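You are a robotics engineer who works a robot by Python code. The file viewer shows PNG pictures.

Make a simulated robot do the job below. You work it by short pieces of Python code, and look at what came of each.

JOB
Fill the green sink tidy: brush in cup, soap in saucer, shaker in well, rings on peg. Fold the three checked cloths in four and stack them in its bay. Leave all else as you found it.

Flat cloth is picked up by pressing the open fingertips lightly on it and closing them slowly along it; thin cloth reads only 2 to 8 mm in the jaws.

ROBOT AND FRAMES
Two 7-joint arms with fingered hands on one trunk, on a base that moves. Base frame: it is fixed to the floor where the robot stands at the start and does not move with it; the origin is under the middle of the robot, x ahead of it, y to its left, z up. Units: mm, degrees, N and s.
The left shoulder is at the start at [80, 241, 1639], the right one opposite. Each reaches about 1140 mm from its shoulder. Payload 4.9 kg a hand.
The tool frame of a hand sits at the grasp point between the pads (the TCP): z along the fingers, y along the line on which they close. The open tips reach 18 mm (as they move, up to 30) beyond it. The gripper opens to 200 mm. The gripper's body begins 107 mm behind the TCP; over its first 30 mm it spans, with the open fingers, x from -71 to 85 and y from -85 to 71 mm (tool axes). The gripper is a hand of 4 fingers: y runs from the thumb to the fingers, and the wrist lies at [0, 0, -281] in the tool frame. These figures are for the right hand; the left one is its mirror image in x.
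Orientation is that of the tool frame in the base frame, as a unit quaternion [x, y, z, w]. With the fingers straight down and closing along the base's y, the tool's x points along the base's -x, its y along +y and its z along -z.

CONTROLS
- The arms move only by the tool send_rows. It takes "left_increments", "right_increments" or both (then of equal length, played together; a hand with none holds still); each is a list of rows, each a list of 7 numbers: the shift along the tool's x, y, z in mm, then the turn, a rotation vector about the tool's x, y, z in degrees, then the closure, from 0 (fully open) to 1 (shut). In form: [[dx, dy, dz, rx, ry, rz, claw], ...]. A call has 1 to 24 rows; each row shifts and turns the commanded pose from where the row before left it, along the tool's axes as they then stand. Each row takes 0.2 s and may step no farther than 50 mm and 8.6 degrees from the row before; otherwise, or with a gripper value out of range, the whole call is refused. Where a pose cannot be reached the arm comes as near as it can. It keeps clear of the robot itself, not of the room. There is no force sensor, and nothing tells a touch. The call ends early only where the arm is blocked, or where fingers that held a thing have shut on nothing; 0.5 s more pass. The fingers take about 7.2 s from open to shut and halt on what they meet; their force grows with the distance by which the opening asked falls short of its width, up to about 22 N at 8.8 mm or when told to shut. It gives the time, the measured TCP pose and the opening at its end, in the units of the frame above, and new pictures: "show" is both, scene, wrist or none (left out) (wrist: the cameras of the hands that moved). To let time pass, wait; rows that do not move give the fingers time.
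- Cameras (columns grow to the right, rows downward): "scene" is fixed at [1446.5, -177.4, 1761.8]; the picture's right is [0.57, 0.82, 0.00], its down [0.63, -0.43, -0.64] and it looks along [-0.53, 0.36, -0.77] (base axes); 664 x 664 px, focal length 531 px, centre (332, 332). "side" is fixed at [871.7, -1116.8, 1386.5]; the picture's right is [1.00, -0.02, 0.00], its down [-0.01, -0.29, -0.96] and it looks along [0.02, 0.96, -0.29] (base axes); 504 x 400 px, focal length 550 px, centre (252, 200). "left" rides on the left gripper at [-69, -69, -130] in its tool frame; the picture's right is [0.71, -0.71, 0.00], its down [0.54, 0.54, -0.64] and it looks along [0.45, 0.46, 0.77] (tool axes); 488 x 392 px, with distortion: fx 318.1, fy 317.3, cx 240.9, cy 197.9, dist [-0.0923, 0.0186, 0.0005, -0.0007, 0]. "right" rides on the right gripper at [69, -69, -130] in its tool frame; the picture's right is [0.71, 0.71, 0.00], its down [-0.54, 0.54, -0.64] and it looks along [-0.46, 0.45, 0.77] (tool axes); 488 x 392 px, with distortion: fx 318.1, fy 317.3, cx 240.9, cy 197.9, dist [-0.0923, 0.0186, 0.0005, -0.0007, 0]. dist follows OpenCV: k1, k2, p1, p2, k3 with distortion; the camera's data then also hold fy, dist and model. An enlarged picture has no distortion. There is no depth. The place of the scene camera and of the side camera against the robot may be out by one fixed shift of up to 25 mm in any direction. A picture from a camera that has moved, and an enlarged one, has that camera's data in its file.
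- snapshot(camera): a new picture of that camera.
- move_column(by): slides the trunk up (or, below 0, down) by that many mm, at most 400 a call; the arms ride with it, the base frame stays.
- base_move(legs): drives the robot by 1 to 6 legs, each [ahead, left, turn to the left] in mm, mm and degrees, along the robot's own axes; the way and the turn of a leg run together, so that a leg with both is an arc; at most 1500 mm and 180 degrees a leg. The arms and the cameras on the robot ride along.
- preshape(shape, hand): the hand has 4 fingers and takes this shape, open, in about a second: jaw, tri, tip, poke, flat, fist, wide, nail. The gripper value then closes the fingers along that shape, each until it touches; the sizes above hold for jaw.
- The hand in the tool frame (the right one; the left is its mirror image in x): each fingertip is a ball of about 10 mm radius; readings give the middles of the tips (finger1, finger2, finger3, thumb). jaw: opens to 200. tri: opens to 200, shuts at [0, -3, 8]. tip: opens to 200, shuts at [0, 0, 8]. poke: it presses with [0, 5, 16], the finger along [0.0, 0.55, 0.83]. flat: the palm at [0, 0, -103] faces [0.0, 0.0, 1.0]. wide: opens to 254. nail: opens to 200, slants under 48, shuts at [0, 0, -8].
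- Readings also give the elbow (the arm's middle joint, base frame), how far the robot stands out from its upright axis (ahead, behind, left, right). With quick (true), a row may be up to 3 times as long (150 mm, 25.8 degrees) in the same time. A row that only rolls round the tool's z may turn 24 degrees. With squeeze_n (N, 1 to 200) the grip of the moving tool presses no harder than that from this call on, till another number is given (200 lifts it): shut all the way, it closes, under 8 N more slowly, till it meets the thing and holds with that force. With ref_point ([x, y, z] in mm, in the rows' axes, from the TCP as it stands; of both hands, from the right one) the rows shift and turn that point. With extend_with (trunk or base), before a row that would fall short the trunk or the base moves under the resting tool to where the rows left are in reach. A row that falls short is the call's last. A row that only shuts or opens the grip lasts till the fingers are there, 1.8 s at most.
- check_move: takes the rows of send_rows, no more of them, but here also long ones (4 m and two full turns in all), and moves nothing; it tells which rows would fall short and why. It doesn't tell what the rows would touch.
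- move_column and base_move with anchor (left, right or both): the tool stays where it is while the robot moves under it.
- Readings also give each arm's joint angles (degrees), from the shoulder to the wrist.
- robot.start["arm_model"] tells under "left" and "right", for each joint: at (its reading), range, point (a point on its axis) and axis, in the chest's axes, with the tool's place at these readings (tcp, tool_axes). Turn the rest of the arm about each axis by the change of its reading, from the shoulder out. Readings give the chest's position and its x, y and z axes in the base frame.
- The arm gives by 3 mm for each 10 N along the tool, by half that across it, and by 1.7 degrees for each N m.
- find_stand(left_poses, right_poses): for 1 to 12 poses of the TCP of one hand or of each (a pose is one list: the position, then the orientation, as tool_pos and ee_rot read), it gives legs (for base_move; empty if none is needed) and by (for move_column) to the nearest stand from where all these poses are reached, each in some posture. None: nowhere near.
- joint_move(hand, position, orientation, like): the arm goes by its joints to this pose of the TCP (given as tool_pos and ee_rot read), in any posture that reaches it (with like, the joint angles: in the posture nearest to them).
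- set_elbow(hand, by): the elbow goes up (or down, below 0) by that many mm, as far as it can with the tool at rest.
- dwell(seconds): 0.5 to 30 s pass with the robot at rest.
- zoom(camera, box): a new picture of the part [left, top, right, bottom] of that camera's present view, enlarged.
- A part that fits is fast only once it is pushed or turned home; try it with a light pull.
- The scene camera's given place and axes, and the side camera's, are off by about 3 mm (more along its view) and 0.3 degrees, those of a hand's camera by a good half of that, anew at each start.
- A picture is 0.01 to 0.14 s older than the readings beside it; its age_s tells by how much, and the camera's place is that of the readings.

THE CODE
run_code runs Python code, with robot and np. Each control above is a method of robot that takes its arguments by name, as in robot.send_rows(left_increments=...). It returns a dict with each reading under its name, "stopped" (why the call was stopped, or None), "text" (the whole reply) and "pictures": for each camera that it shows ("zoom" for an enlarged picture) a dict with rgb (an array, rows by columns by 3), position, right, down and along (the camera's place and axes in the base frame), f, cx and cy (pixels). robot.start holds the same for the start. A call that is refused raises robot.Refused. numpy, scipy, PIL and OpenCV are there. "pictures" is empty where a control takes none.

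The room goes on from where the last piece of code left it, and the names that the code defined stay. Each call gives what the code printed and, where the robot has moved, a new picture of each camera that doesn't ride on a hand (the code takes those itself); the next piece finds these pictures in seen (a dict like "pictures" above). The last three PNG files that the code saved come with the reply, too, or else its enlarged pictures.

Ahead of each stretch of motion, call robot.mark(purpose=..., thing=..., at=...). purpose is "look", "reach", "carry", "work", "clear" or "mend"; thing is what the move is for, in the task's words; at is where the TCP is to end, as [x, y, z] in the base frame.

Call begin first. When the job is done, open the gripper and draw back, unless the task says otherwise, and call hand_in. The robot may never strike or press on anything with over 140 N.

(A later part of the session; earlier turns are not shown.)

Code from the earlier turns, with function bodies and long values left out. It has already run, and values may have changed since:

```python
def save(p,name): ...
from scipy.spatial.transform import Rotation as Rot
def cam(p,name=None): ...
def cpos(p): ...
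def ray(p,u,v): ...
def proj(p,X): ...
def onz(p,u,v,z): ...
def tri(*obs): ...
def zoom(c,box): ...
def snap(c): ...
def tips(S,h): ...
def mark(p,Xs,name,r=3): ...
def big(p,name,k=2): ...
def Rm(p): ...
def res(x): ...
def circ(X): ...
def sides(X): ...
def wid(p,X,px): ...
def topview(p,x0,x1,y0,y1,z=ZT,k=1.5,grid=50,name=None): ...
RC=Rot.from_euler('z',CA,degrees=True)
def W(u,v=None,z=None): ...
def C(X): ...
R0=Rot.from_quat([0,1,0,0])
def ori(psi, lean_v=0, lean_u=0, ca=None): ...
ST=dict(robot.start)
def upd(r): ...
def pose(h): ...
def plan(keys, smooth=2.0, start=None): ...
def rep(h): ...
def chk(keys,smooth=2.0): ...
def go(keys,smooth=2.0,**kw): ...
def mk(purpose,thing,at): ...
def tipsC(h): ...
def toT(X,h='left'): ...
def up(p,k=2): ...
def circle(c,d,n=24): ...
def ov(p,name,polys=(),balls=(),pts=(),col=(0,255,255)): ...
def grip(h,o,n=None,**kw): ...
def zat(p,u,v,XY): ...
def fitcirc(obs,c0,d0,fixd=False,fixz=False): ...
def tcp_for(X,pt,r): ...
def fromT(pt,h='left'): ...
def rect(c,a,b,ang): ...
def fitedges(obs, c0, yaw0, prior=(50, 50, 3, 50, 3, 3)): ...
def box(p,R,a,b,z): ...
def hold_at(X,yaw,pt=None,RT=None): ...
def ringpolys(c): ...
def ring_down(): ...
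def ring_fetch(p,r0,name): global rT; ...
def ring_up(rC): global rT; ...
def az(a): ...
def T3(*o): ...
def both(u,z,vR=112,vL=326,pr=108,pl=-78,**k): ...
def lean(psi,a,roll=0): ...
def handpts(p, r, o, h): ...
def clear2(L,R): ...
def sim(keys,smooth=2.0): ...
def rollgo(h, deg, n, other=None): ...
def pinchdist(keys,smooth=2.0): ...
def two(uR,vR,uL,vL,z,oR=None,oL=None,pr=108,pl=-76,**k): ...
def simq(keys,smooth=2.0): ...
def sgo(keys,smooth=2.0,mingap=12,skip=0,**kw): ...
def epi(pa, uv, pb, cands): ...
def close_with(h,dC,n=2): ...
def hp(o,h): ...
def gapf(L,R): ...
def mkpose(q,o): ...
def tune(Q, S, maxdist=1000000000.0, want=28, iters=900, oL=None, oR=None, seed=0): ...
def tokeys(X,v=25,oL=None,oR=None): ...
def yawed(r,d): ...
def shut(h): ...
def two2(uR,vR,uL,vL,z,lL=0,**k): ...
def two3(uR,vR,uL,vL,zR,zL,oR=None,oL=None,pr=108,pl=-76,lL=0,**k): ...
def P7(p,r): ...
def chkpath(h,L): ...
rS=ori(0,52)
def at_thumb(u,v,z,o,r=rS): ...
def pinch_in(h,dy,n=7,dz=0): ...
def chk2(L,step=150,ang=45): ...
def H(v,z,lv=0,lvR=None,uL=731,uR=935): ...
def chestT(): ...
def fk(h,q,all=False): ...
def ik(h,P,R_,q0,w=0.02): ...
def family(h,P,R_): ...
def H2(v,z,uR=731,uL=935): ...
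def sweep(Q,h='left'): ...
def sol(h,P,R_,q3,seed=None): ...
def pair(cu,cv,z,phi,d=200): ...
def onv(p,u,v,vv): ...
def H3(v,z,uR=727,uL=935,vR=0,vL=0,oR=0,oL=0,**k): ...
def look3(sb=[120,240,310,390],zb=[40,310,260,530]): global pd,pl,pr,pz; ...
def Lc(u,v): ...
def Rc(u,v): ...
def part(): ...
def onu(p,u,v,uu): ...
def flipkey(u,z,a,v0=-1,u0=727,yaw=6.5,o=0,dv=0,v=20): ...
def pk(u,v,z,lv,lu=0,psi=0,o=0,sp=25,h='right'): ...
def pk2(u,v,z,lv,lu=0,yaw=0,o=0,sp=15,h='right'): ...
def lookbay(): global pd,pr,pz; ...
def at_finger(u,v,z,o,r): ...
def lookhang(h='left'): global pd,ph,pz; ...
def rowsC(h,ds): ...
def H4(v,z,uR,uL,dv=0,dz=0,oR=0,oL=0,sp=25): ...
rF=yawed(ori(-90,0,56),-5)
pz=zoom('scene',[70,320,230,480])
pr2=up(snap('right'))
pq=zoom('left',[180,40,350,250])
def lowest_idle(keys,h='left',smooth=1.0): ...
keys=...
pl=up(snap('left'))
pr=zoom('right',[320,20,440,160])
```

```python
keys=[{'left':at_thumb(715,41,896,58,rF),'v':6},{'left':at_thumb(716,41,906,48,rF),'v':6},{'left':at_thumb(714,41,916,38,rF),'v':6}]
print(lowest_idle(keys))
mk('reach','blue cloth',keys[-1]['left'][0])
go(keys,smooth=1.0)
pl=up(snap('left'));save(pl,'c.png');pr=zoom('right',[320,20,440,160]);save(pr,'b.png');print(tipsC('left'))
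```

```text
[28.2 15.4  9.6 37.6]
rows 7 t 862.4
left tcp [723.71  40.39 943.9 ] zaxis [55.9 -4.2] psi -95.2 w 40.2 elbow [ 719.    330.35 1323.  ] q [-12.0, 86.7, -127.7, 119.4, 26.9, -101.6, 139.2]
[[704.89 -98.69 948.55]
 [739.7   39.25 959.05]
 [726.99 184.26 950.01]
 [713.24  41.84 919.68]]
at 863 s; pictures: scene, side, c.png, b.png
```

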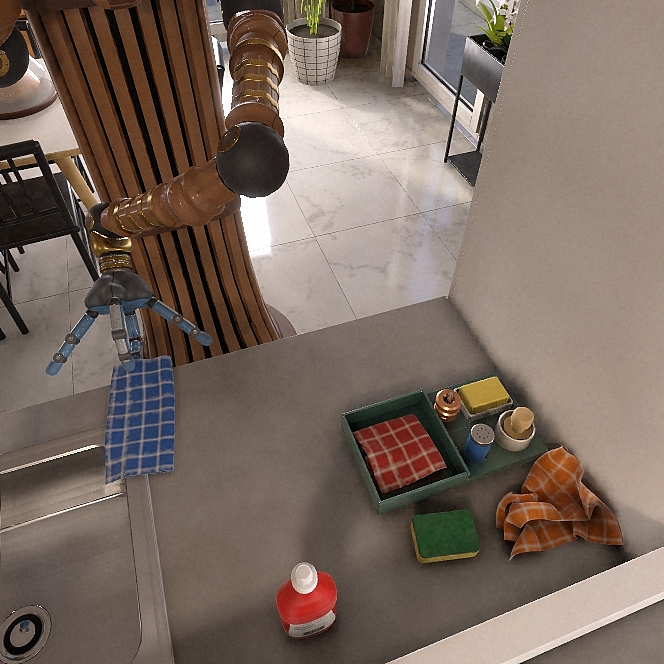

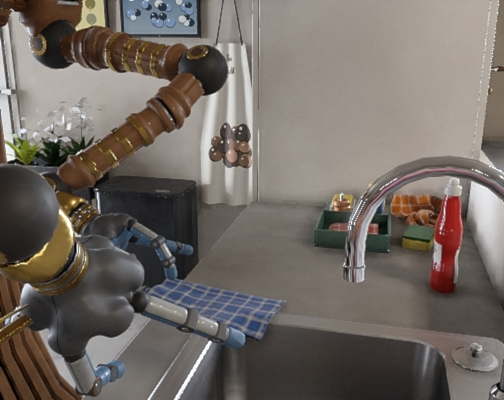

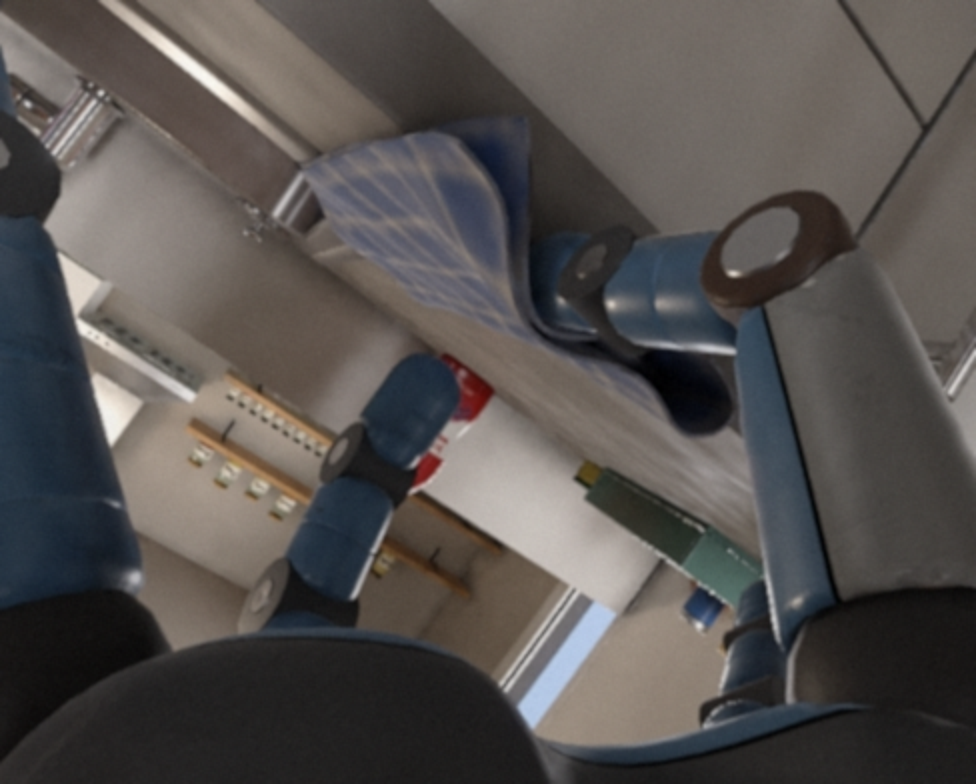

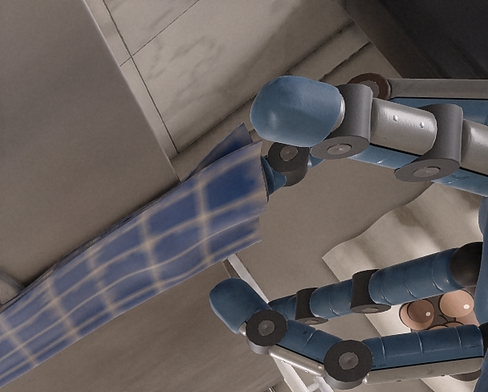

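```python
mk('reach','blue cloth',W(715,41,929))
pinch_in('left',-19,7,-1)
pl=up(snap('left'));save(pl,'c.png');pr=zoom('right',[320,20,440,160]);save(pr,'b.png');pz=zoom('scene',[70,330,230,490]);save(pz,'a.png');print(tipsC('left'))
```

```text
pinch None 865.2 0.0 [[-133.5, 0.1, -3.8], [0.5, 6.2, 11.5], [133.6, -0.5, -3.9], [0.1, -12.0, 10.8]]
left tcp [712.47  41.   929.2 ] zaxis [55.9 -4.1] psi -95.3 w 0.0 elbow [ 715.2   325.19 1307.  ] q [-12.9, 84.7, -128.5, 118.8, 25.8, -102.8, 139.9]
[[697.65 -91.72 930.99]
 [725.47  40.36 927.95]
 [720.7  174.38 931.36]
 [714.77  40.94 913.22]]
at 866 s; pictures: scene, side, c.png, b.png, a.png
```

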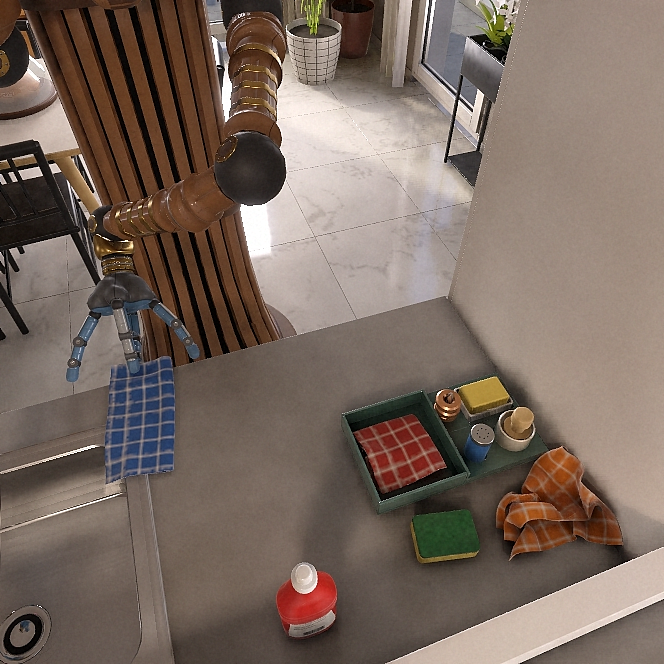

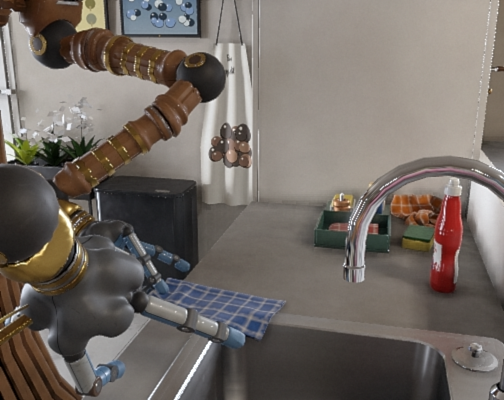

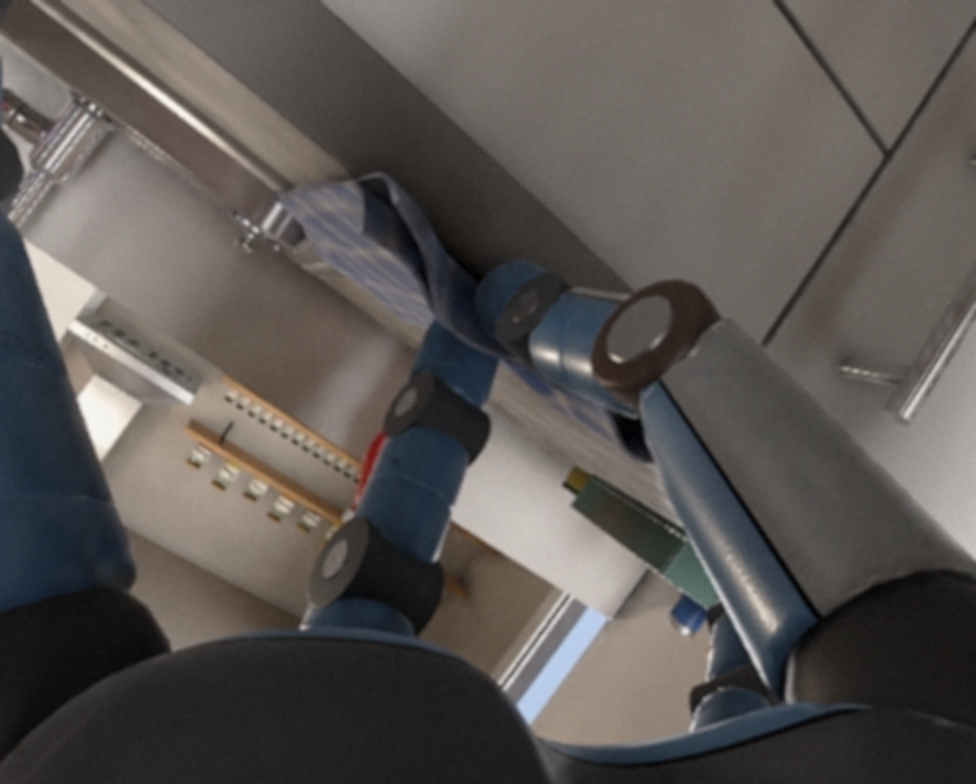

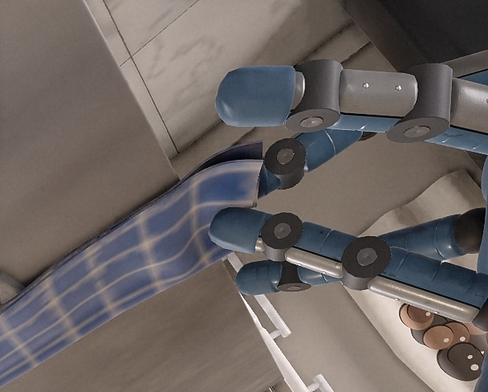

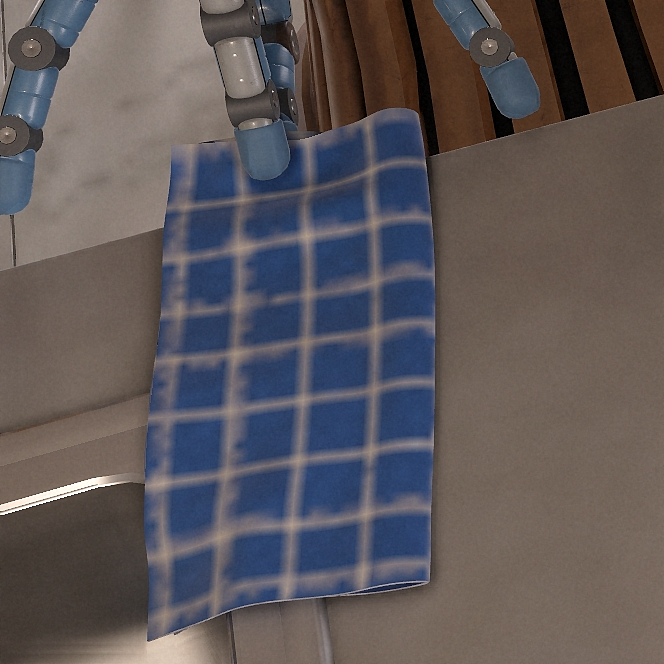

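```python
fk=lambda u,z,a,**k: flipkey(u,z,a,v0=41,u0=720,yaw=-8,**k)
keys=[fk(735,962,44),fk(775,1003,22),fk(821,1016,4),fk(865,1000,-4),fk(897,962,-6)]
mk('work','blue cloth',keys[-1]['left'][0])
sgo(keys)
pl=up(snap('left'));save(pl,'c.png');pd=up(zoom('side',[170,260,310,360]));save(pd,'b.png');pz=zoom('scene',[70,350,230,510]);save(pz,'a.png');print(tipsC('left'))
```

```text
gap [233, 225, 215, 203, 192, 182, 173, 165, 160, 158, 159, 162, 169, 175, 178] lowest [890. 997.]
rows 15 t 869.8
left tcp [897.99  16.27 972.2 ] zaxis [-5.8  0.7] psi -98.0 w 0.0 elbow [ 729.64  375.64 1338.  ] q [-5.1, 85.7, -101.1, 63.8, 96.1, -80.8, 58.4]
[[881.75 -98.4  964.9 ]
 [902.54  15.3  960.67]
 [913.8  131.08 966.37]
 [885.09  18.17 962.68]]
at 870 s; pictures: scene, side, c.png, b.png, a.png
```

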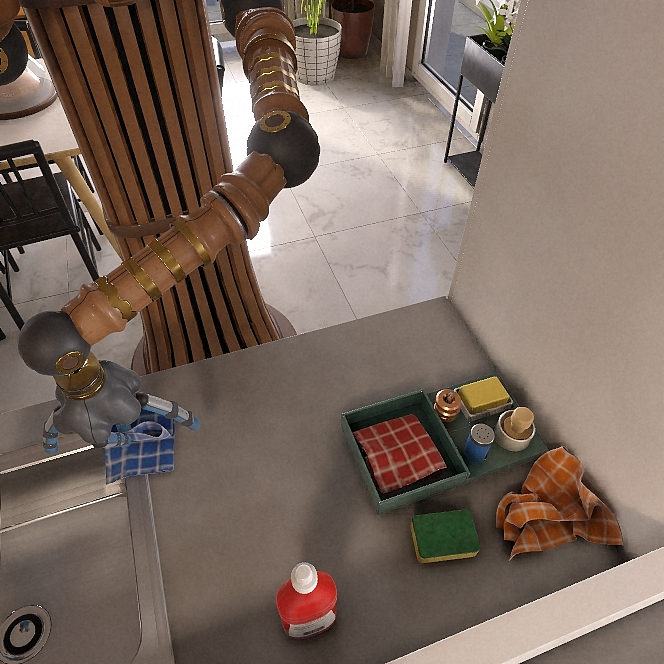

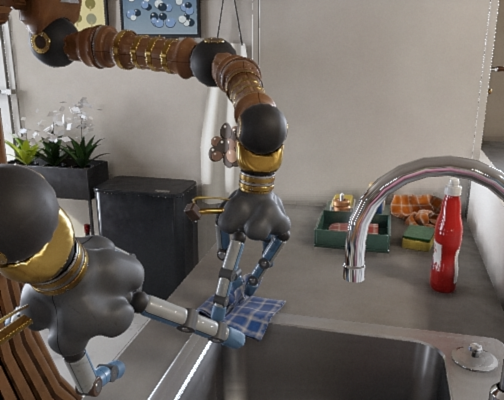

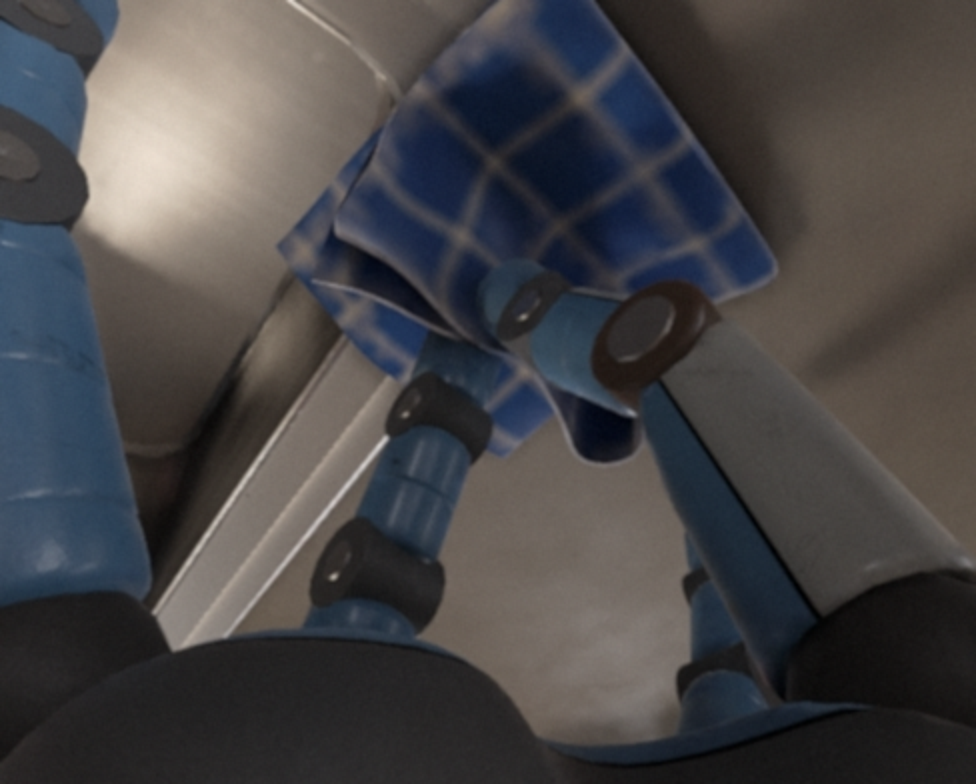

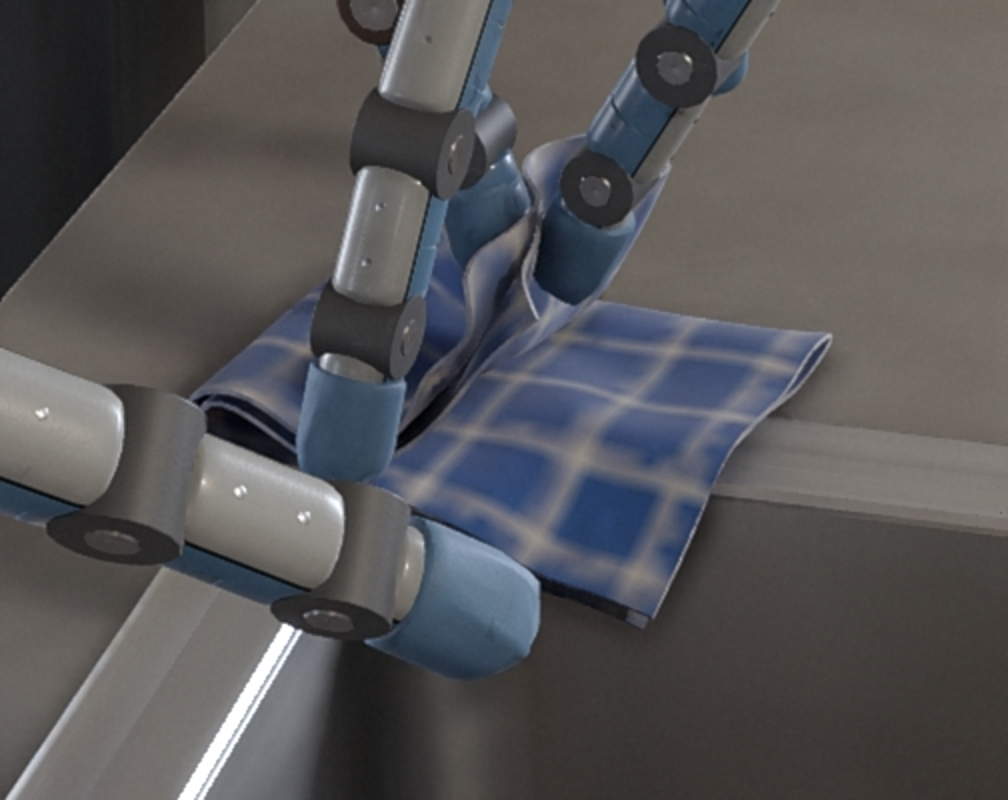

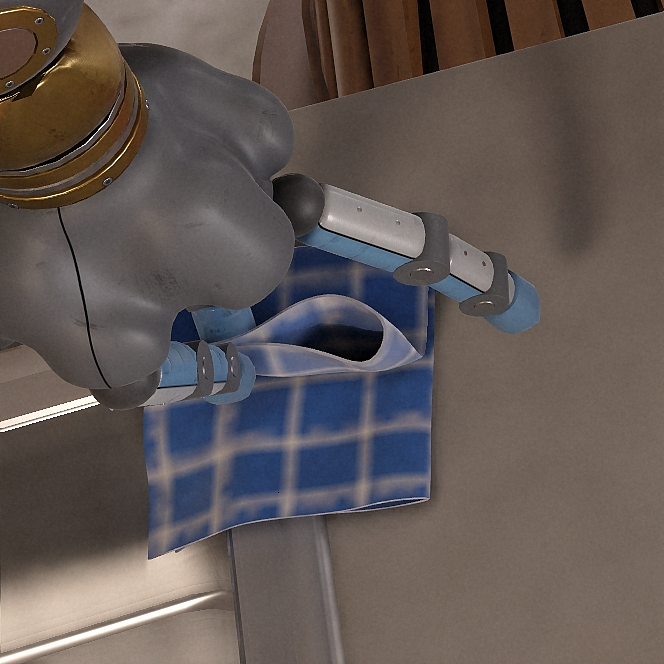

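```python
T3((pd,830,337),(pz,429,498));T3((pd,655,615),(pz,149,559));T3((pd,537,318),(pl,316,283))
print(onv(pd,195,405,-20),onv(pd,195,405,-10),C(onz(pd,195,405,925)),C(onz(pd,320,285,928)))
T3((pl,777,268),(pz,424,357));T3((pl,600,463),(pz,381,345))
```

```text
[958.5   77.71 914.86] [0.0, 0.0]
[938.37 -38.82 897.37] [0.4, 0.4]
[906.34 -27.77 964.91] [0.5, 0.5]
[817.84 -20.   926.61] [814.18 -10.   920.98] [816.79 -17.15 925.  ] [828.47  47.73 928.  ]
[854.94  95.23 897.03] [25.6, 25.6]
[911.19  75.07 962.39] [1.3, 1.3]
at 870 s; pictures: none, as the robot has not moved
```

```python
keys=[fk(911,948,-8,v=10),fk(915,937,-10,v=8)]
mk('work','blue cloth',keys[-1]['left'][0])
sgo(keys,smooth=1.0)
pl=up(snap('left'));save(pl,'c.png');pd=up(zoom('side',[170,260,310,360]));save(pd,'b.png');pz=zoom('scene',[70,350,230,510]);save(pz,'a.png');print(tipsC('left'))
```

```text
gap [180, 184, 185, 185, 185] lowest [928. 997.]
rows 5 t 871.5
left tcp [916.46  12.63 946.9 ] zaxis [-10.3   1.3] psi -98.0 w 0.0 elbow [ 718.67  335.44 1313.  ] q [-10.4, 82.3, -99.6, 49.6, 98.5, -84.0, 49.3]
[[ 899.7  -101.97  939.66]
 [ 920.1    11.79  935.03]
 [ 931.76  127.5   941.09]
 [ 902.85   14.62  938.44]]
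at 872 s; pictures: scene, side, c.png, b.png, a.png
```

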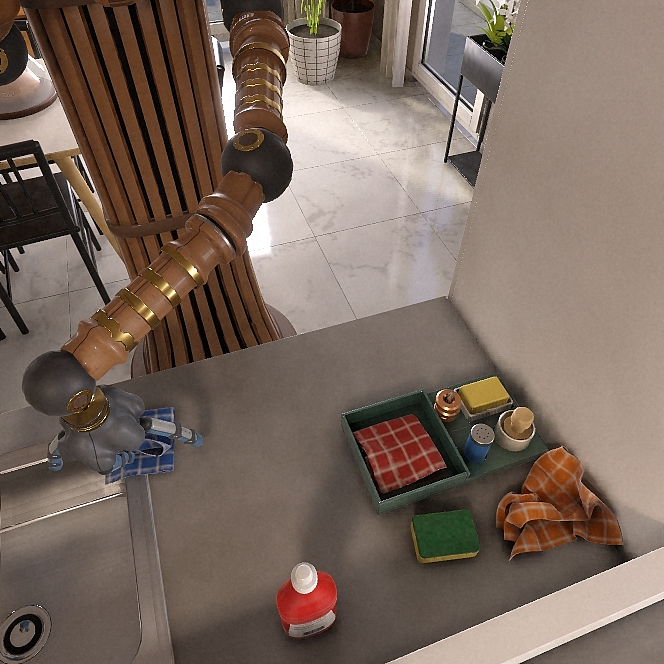

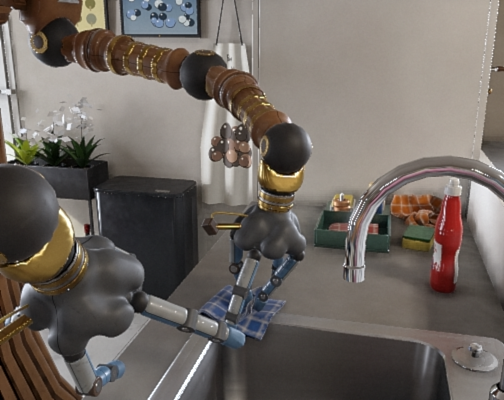

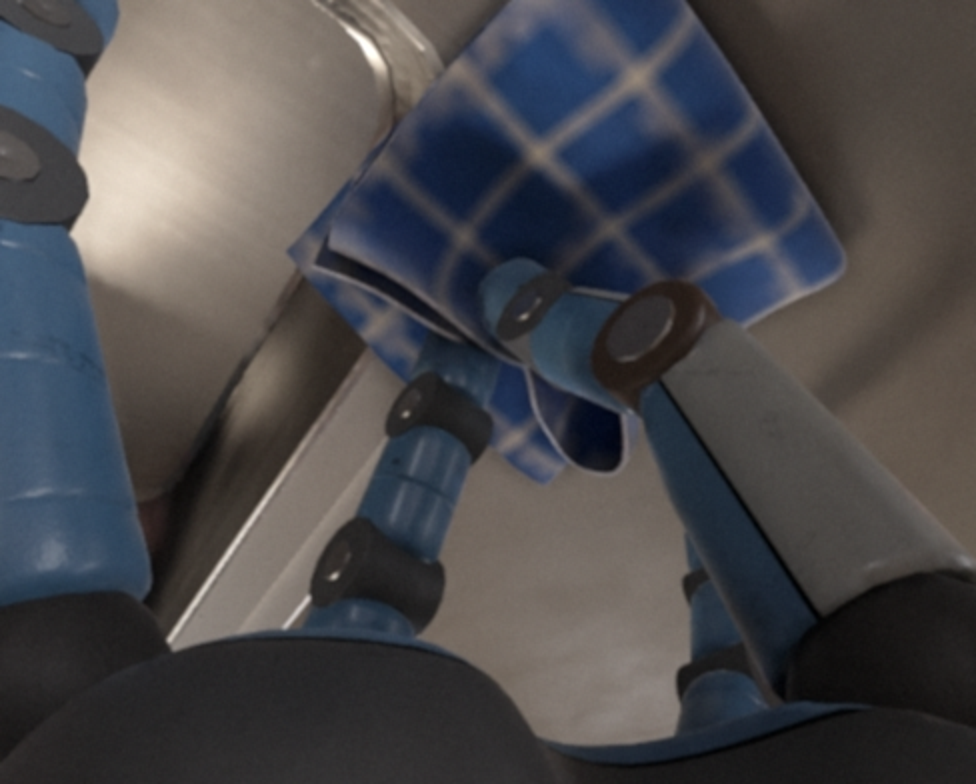

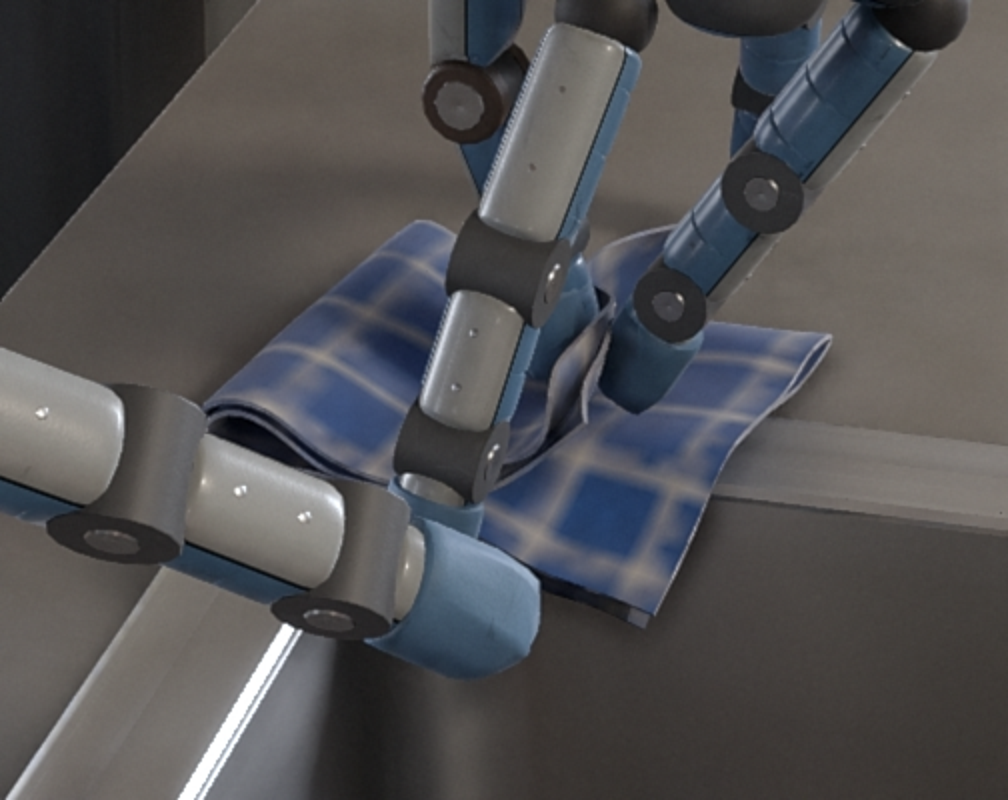

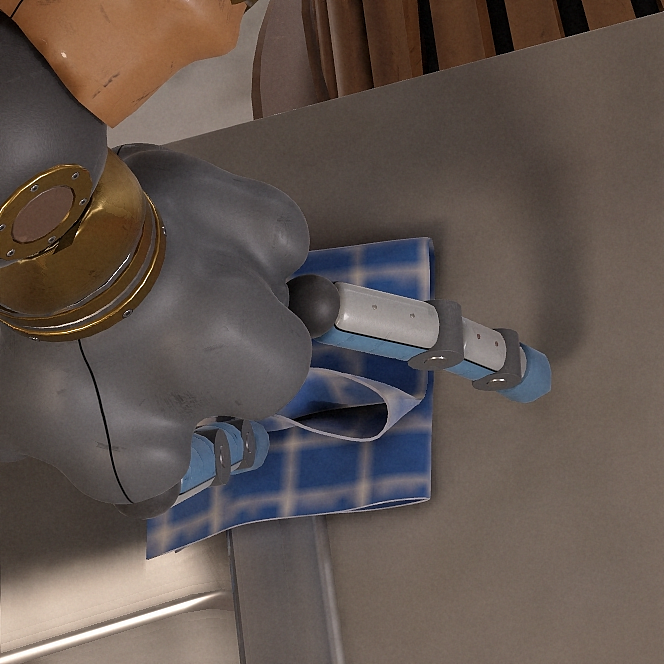

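```python
T3((pd,422,221),(pz,430,238));print(C(onz(pd,205,408,925)))
T3((pd,585,422),(pl,317,262));T3((pl,606,473),(pz,380,436))
```

```text
[840.58  98.13 925.34] [1.1, 1.1]
[819.69 -17.99 925.  ]
[918.82 -33.73 942.04] [1.4, 1.4]
[933.24  69.17 938.15] [4.7, 4.7]
at 872 s; pictures: none, as the robot has not moved
```

```python
r0=yawed(ori(-90,0,-3),-8)
keys=[fk(920,937,-10,dv=-3,v=5),{'left':at_thumb(911,10,939,42,r0),'n':8},{'left':at_thumb(936,7,941,48,r0),'v':8},{'left':at_thumb(942,12,985,52,r0),'v':20}]
mk('clear','blue cloth',keys[-1]['left'][0])
sgo(keys,smooth=1.0)
pl=up(snap('left'));save(pl,'c.png');pd=up(zoom('side',[170,260,310,360]));save(pd,'b.png');pz=zoom('scene',[70,350,230,510]);save(pz,'a.png');print(tipsC('left'))
```

```text
gap [185, 183, 163, 164, 164, 165, 166, 167, 168, 169, 171, 168, 166, 164, 158, 152, 150] lowest [925. 997.]
rows 17 t 875.4
left tcp [978.46   6.88 991.6 ] zaxis [-2.9  0.3] psi -98.1 w 53.0 elbow [ 717.02  318.43 1338.  ] q [-12.5, 85.9, -99.0, 43.6, 96.0, -82.5, 45.8]
[[ 958.73 -137.26 1004.65]
 [1013.21    1.41  982.38]
 [ 999.16  151.53 1003.54]
 [ 943.66   11.82  985.8 ]]
at 875 s; pictures: scene, side, c.png, b.png, a.png
```

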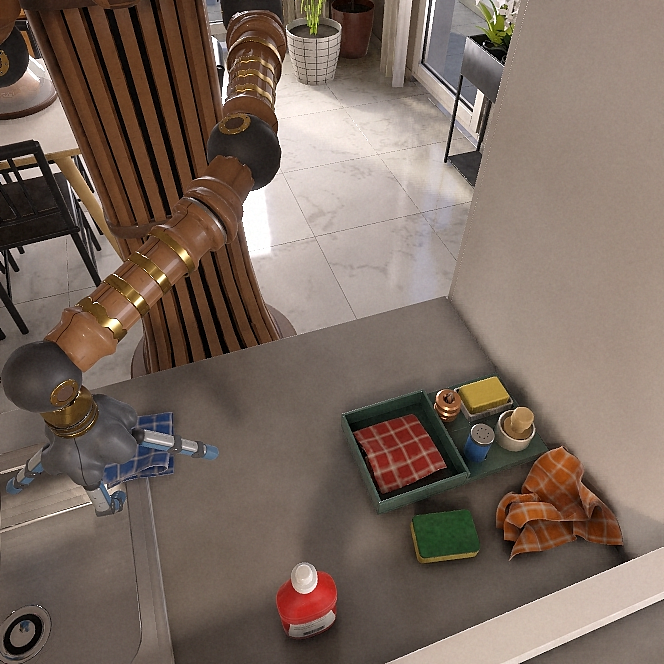

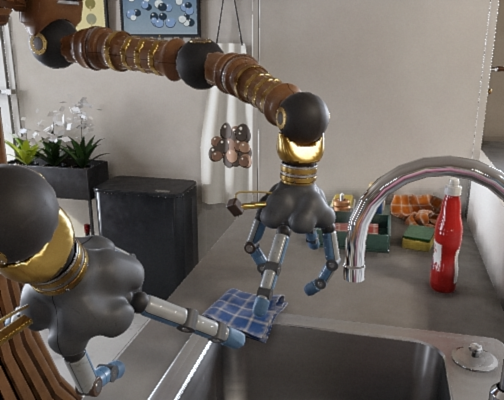

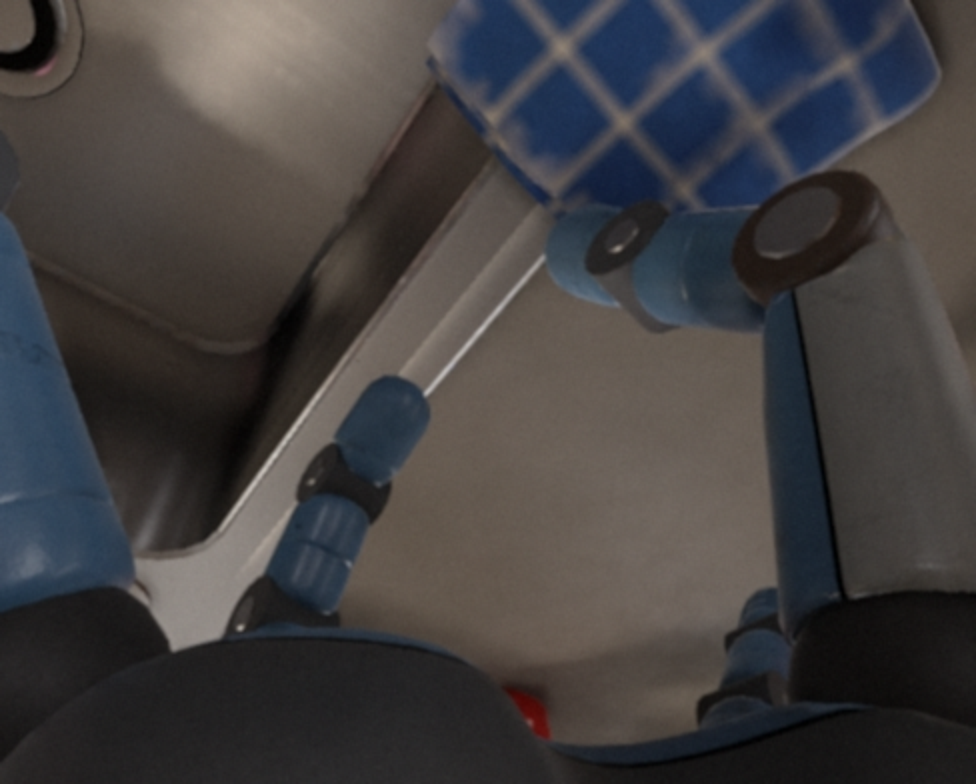

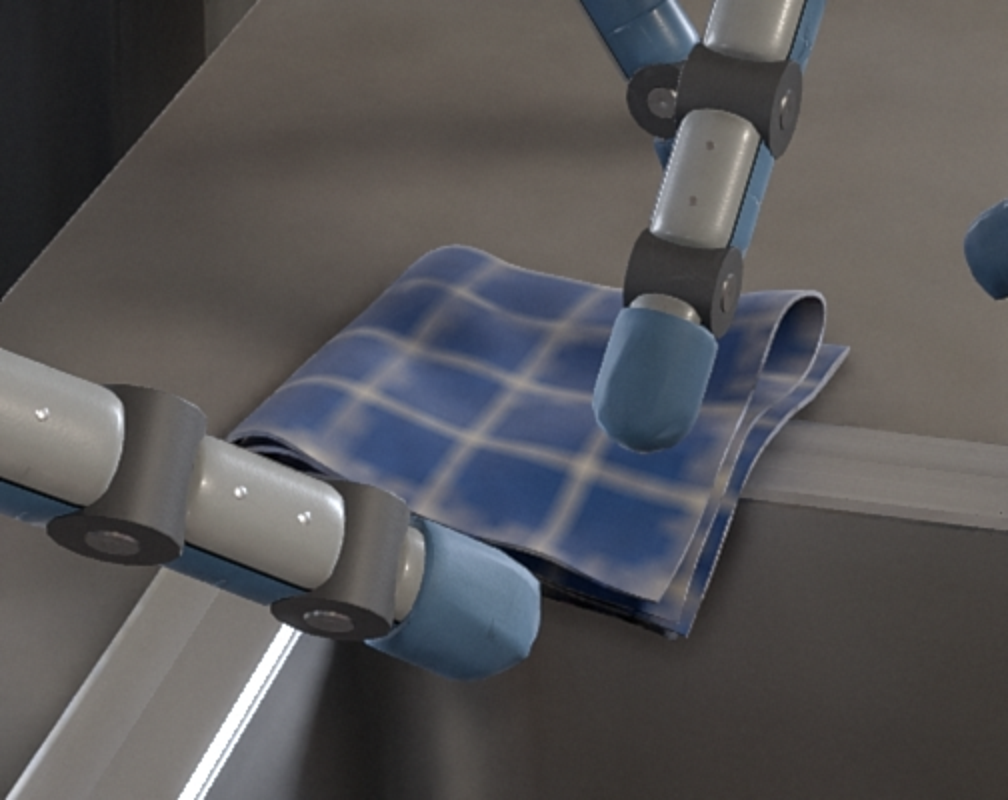

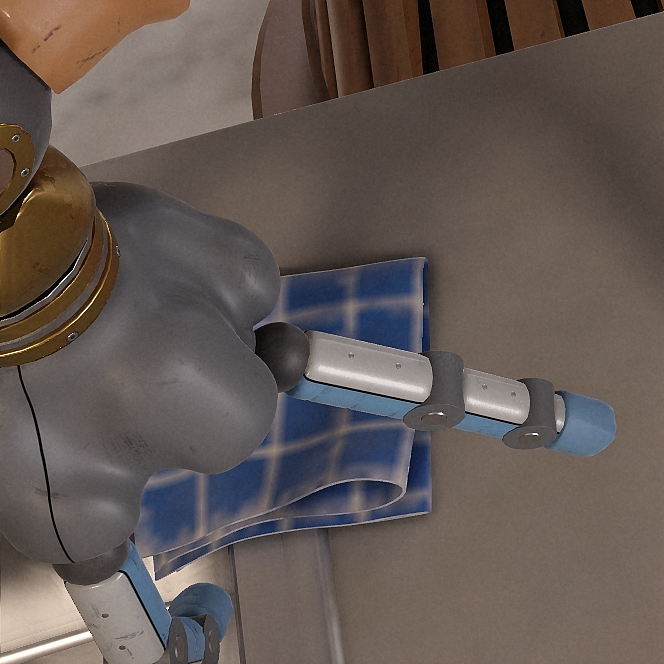

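```python
print((RC.inv()*rS*R0.inv()).as_rotvec(degrees=True))
rB=yawed(rS,-5)
keys=[{'left':(W(955,70,1025),yawed(ori(-90,0,4),-4),52),'right':(W(835,-285,1032),ori(1,43),64)},
      {'left':(W(850,230,1090),lean(-84,34),52),'right':(W(865,-235,1010),yawed(rS,-2),70)},
      {'left':(W(720,390,1090),lean(-80,68),52),'right':(W(900,-140,970),rB,78)},
      {'right':at_thumb(915,-72,882,84,rB),'v':25}]
chk2(keys);o=simq(keys);print(np.round(o[:,0]).astype(int).tolist(),o[:,1:].min(0))
```

```text
[52.  0.  0.]
[1, 3, 5, 6] every row is in reach
[156, 176, 186, 203, 230, 265, 305, 343, 381, 422, 464, 487, 478, 460, 442, 430, 425] [948.5  869.84]
at 875 s; pictures: scene, side
```

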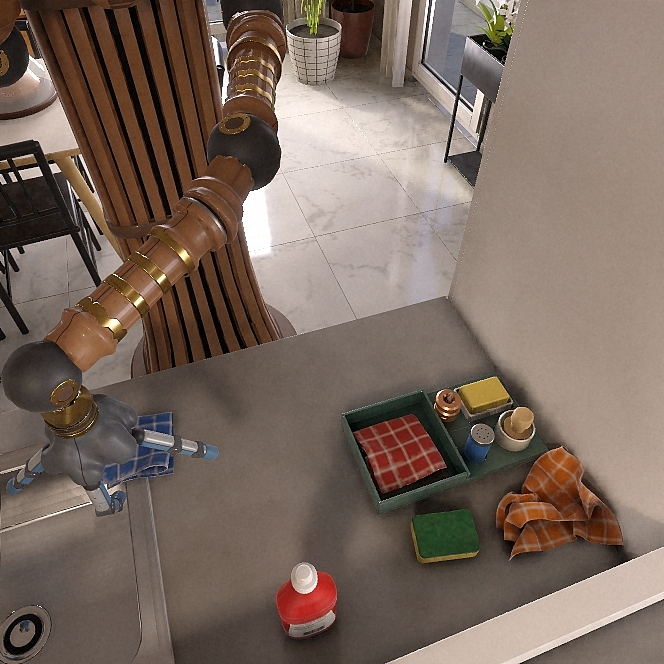

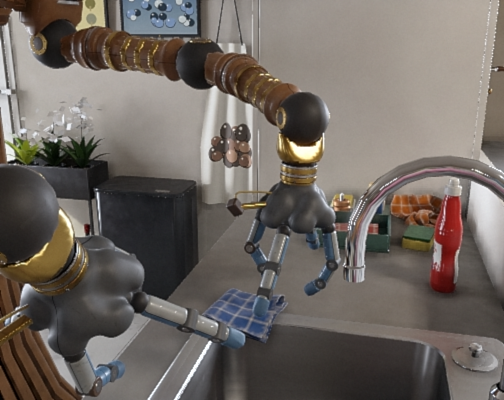

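```python
mk('reach','blue cloth',keys[-1]['right'][0])
sgo(keys)
pr=up(snap('right'));save(pr,'c.png');pz=zoom('scene',[70,380,200,510]);save(pz,'a.png');print(tipsC('right'))
```

```text
gap [156, 176, 186, 203, 230, 265, 305, 343, 381, 422, 464, 487, 478, 460, 442, 430, 425] lowest [949. 870.]
rows 17 t 879.2
left tcp [ 717.75  390.26 1090.6 ] zaxis [  9.4 -65.8] psi -79.9 w 53.4 elbow [ 303.43  838.09 1167.  ] q [91.6, 63.2, -101.2, 124.8, 118.9, -54.7, 25.8]
right tcp [917.13 -45.89 927.8 ] zaxis [ 4.1 52. ] psi -5.1 w 83.1 elbow [ 519.73 -398.05 1212.  ] q [66.2, 69.6, -102.6, 84.7, 123.9, -58.0, -82.4]
[[ 772.95  -41.47  934.14]
 [ 920.13   -8.13  963.23]
 [1061.49  -69.6   936.04]
 [ 914.31  -70.5   882.36]]
at 879 s; pictures: scene, side, c.png, a.png
```

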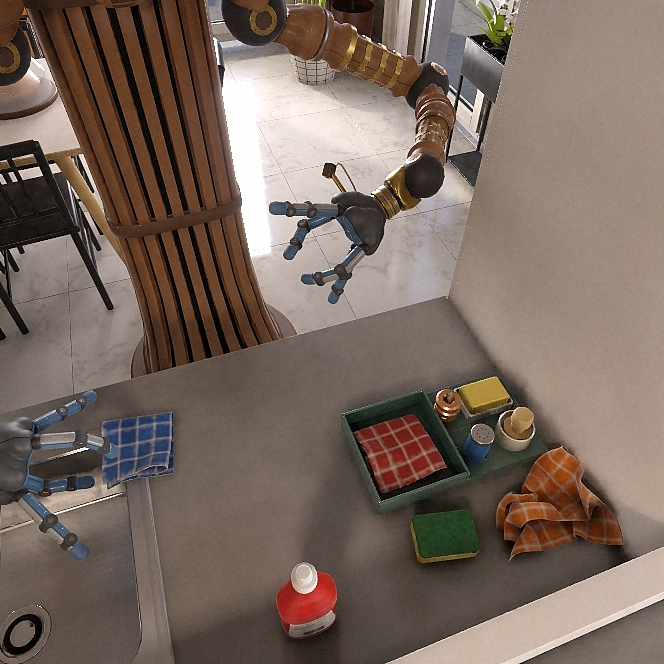

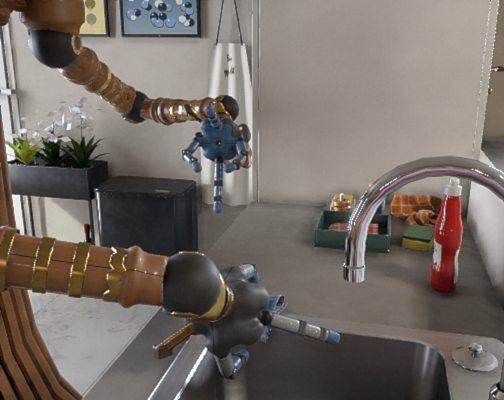

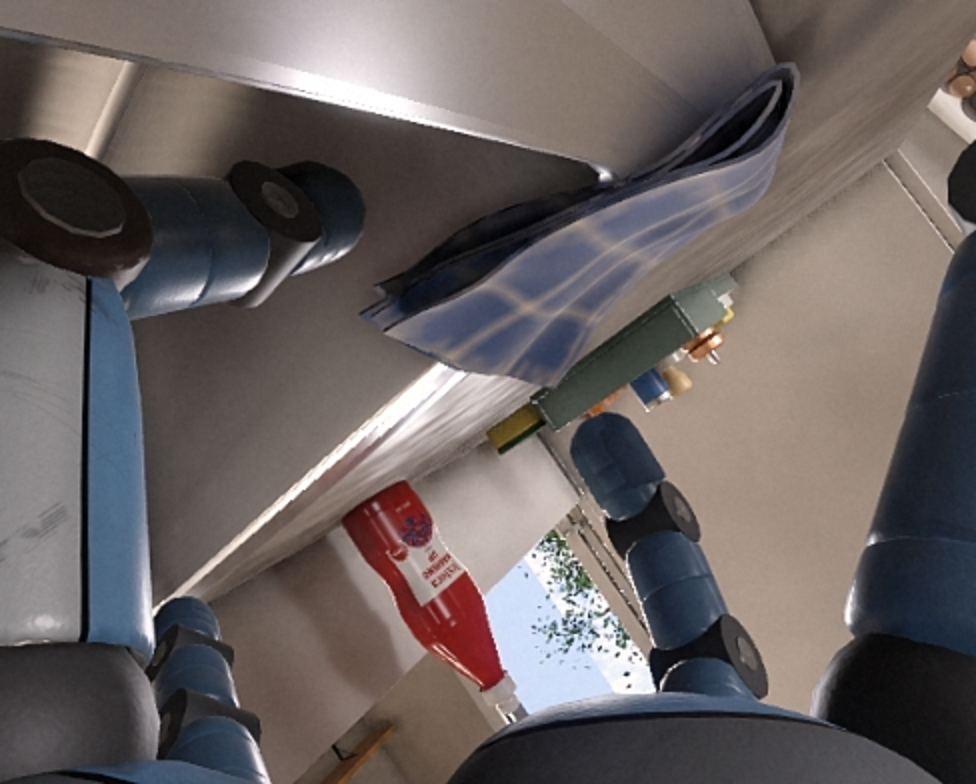

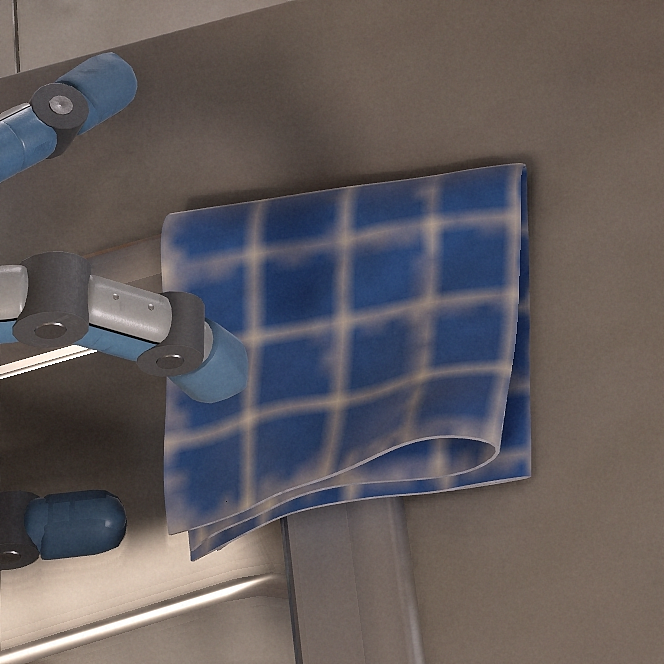

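```python
T3((pr,385,333),(pz,169,533));T3((pr,360,315),(pz,191,561));T3((pr,375,286),(pz,220,550));T3((pr,795,65),(pz,163,215))
print(C(onz(pz,524,164,925)),C(onz(pz,530,476,915)))
for p in [(375,286),(410,268),(445,240),(480,218),(530,200),(580,187)]:
    print(p,onv(pr,*p,-35),onv(pr,*p,-28))
```

```text
[939.74 -42.33 903.02] [1.0, 1.0]
[946.32 -38.95 892.35] [0.9, 0.9]
[941.83 -30.93 885.95] [0.6, 0.6]
[823.4  -31.23 918.57] [0.2, 0.2]
[848.68  94.76 925.  ] [964.68  77.5  915.  ]
(375, 286) [939.76 -35.   887.39] [944.61 -28.   884.34]
(410, 268) [926.25 -35.   891.38] [930.47 -28.   888.53]
(445, 240) [912.03 -35.   893.  ] [915.58 -28.   890.22]
(480, 218) [899.91 -35.   895.64] [902.89 -28.   892.98]
(530, 200) [886.1  -35.   901.57] [888.44 -28.   899.19]
(580, 187) [874.16 -35.   907.87] [875.94 -28.   905.79]
at 879 s; pictures: none, as the robot has not moved
```

```python
keys=[{'right':at_thumb(913,-48,876,84,rB),'v':14},{'right':at_thumb(913,-19,876,84,rB),'v':12},{'right':at_thumb(913,-18,890,72,rB),'v':7},{'right':at_thumb(913,-21,904,58,rB),'v':7},{'right':at_thumb(913,-23,916,48,rB),'v':7},{'right':at_thumb(913,-21,924,42,rB),'v':7}]
mk('reach','blue cloth',keys[-1]['right'][0])
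go(keys,smooth=1.0)
pr=up(snap('right'));save(pr,'c.png');pz=zoom('scene',[70,380,200,510]);save(pz,'a.png');print(tipsC('right'))
```

```text
rows 13 t 882.3
right tcp [914.42  -8.73 953.1 ] zaxis [ 3.9 51.5] psi -5.4 w 45.2 elbow [ 530.43 -399.32 1229.  ] q [64.9, 72.1, -103.0, 89.9, 123.2, -54.3, -76.6]
[[ 771.25   -4.45  960.91]
 [ 915.71   13.92  971.52]
 [1056.63  -29.66  959.19]
 [ 913.25  -21.89  924.55]]
at 883 s; pictures: scene, side, c.png, a.png
```

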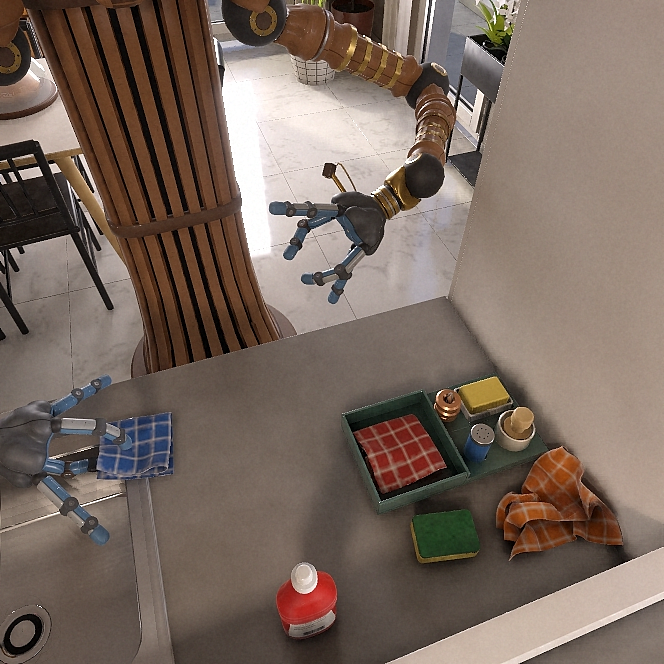

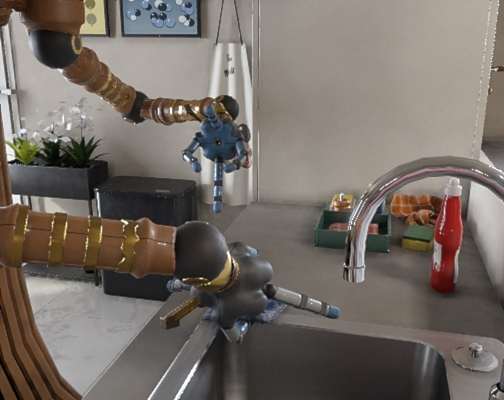

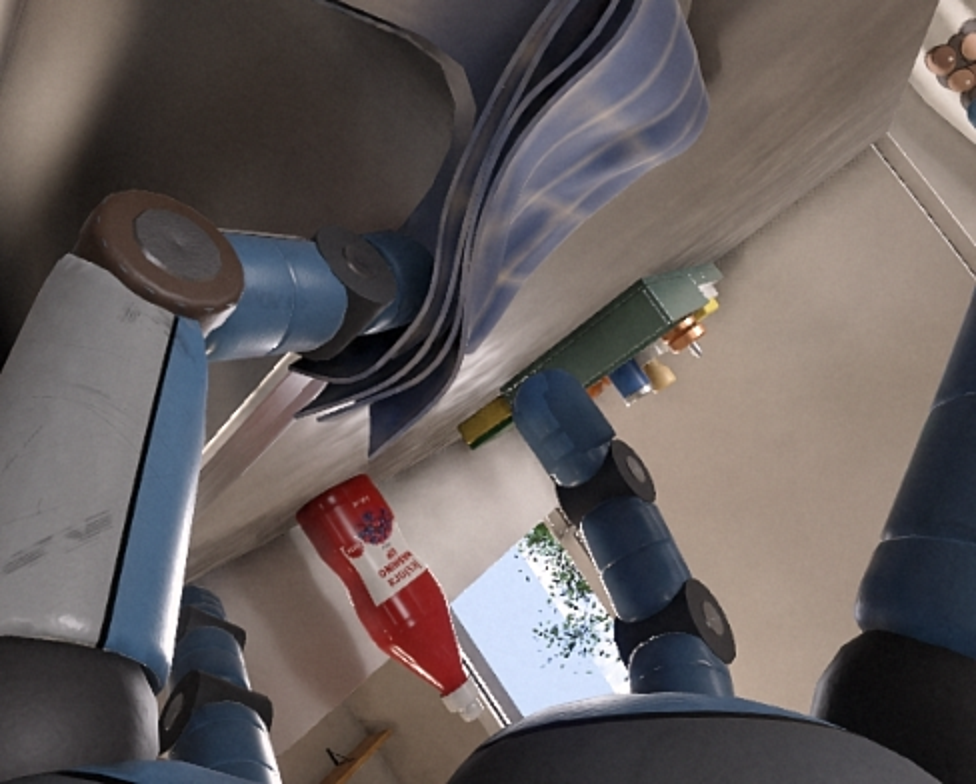

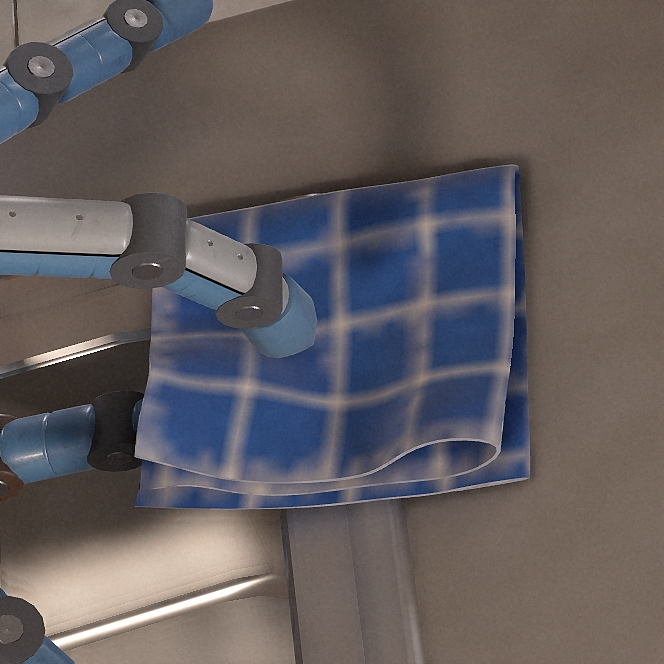

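```python
mk('reach','blue cloth',W(913,-20,936))
pinch_in('right',-20,7,3)
pr=up(snap('right'));save(pr,'c.png');pz=zoom('scene',[70,380,200,510]);save(pz,'a.png');print(tipsC('right'))
```

```text
pinch None 885.1 0.0 [[137.5, 0.0, -6.4], [-0.5, 6.7, 12.1], [-136.8, -0.1, -5.6], [0.0, -10.9, 10.6]]
right tcp [913.1 -18.5 935.7] zaxis [ 3.9 51.5] psi -5.4 w 0.0 elbow [ 525.79 -397.46 1217.  ] q [65.4, 70.5, -103.2, 88.2, 122.6, -55.2, -78.5]
[[ 775.72  -11.19  940.07]
 [ 914.82   -4.95  933.47]
 [1048.96  -35.2   938.68]
 [ 913.2   -16.93  920.58]]
at 885 s; pictures: scene, side, c.png, a.png
```

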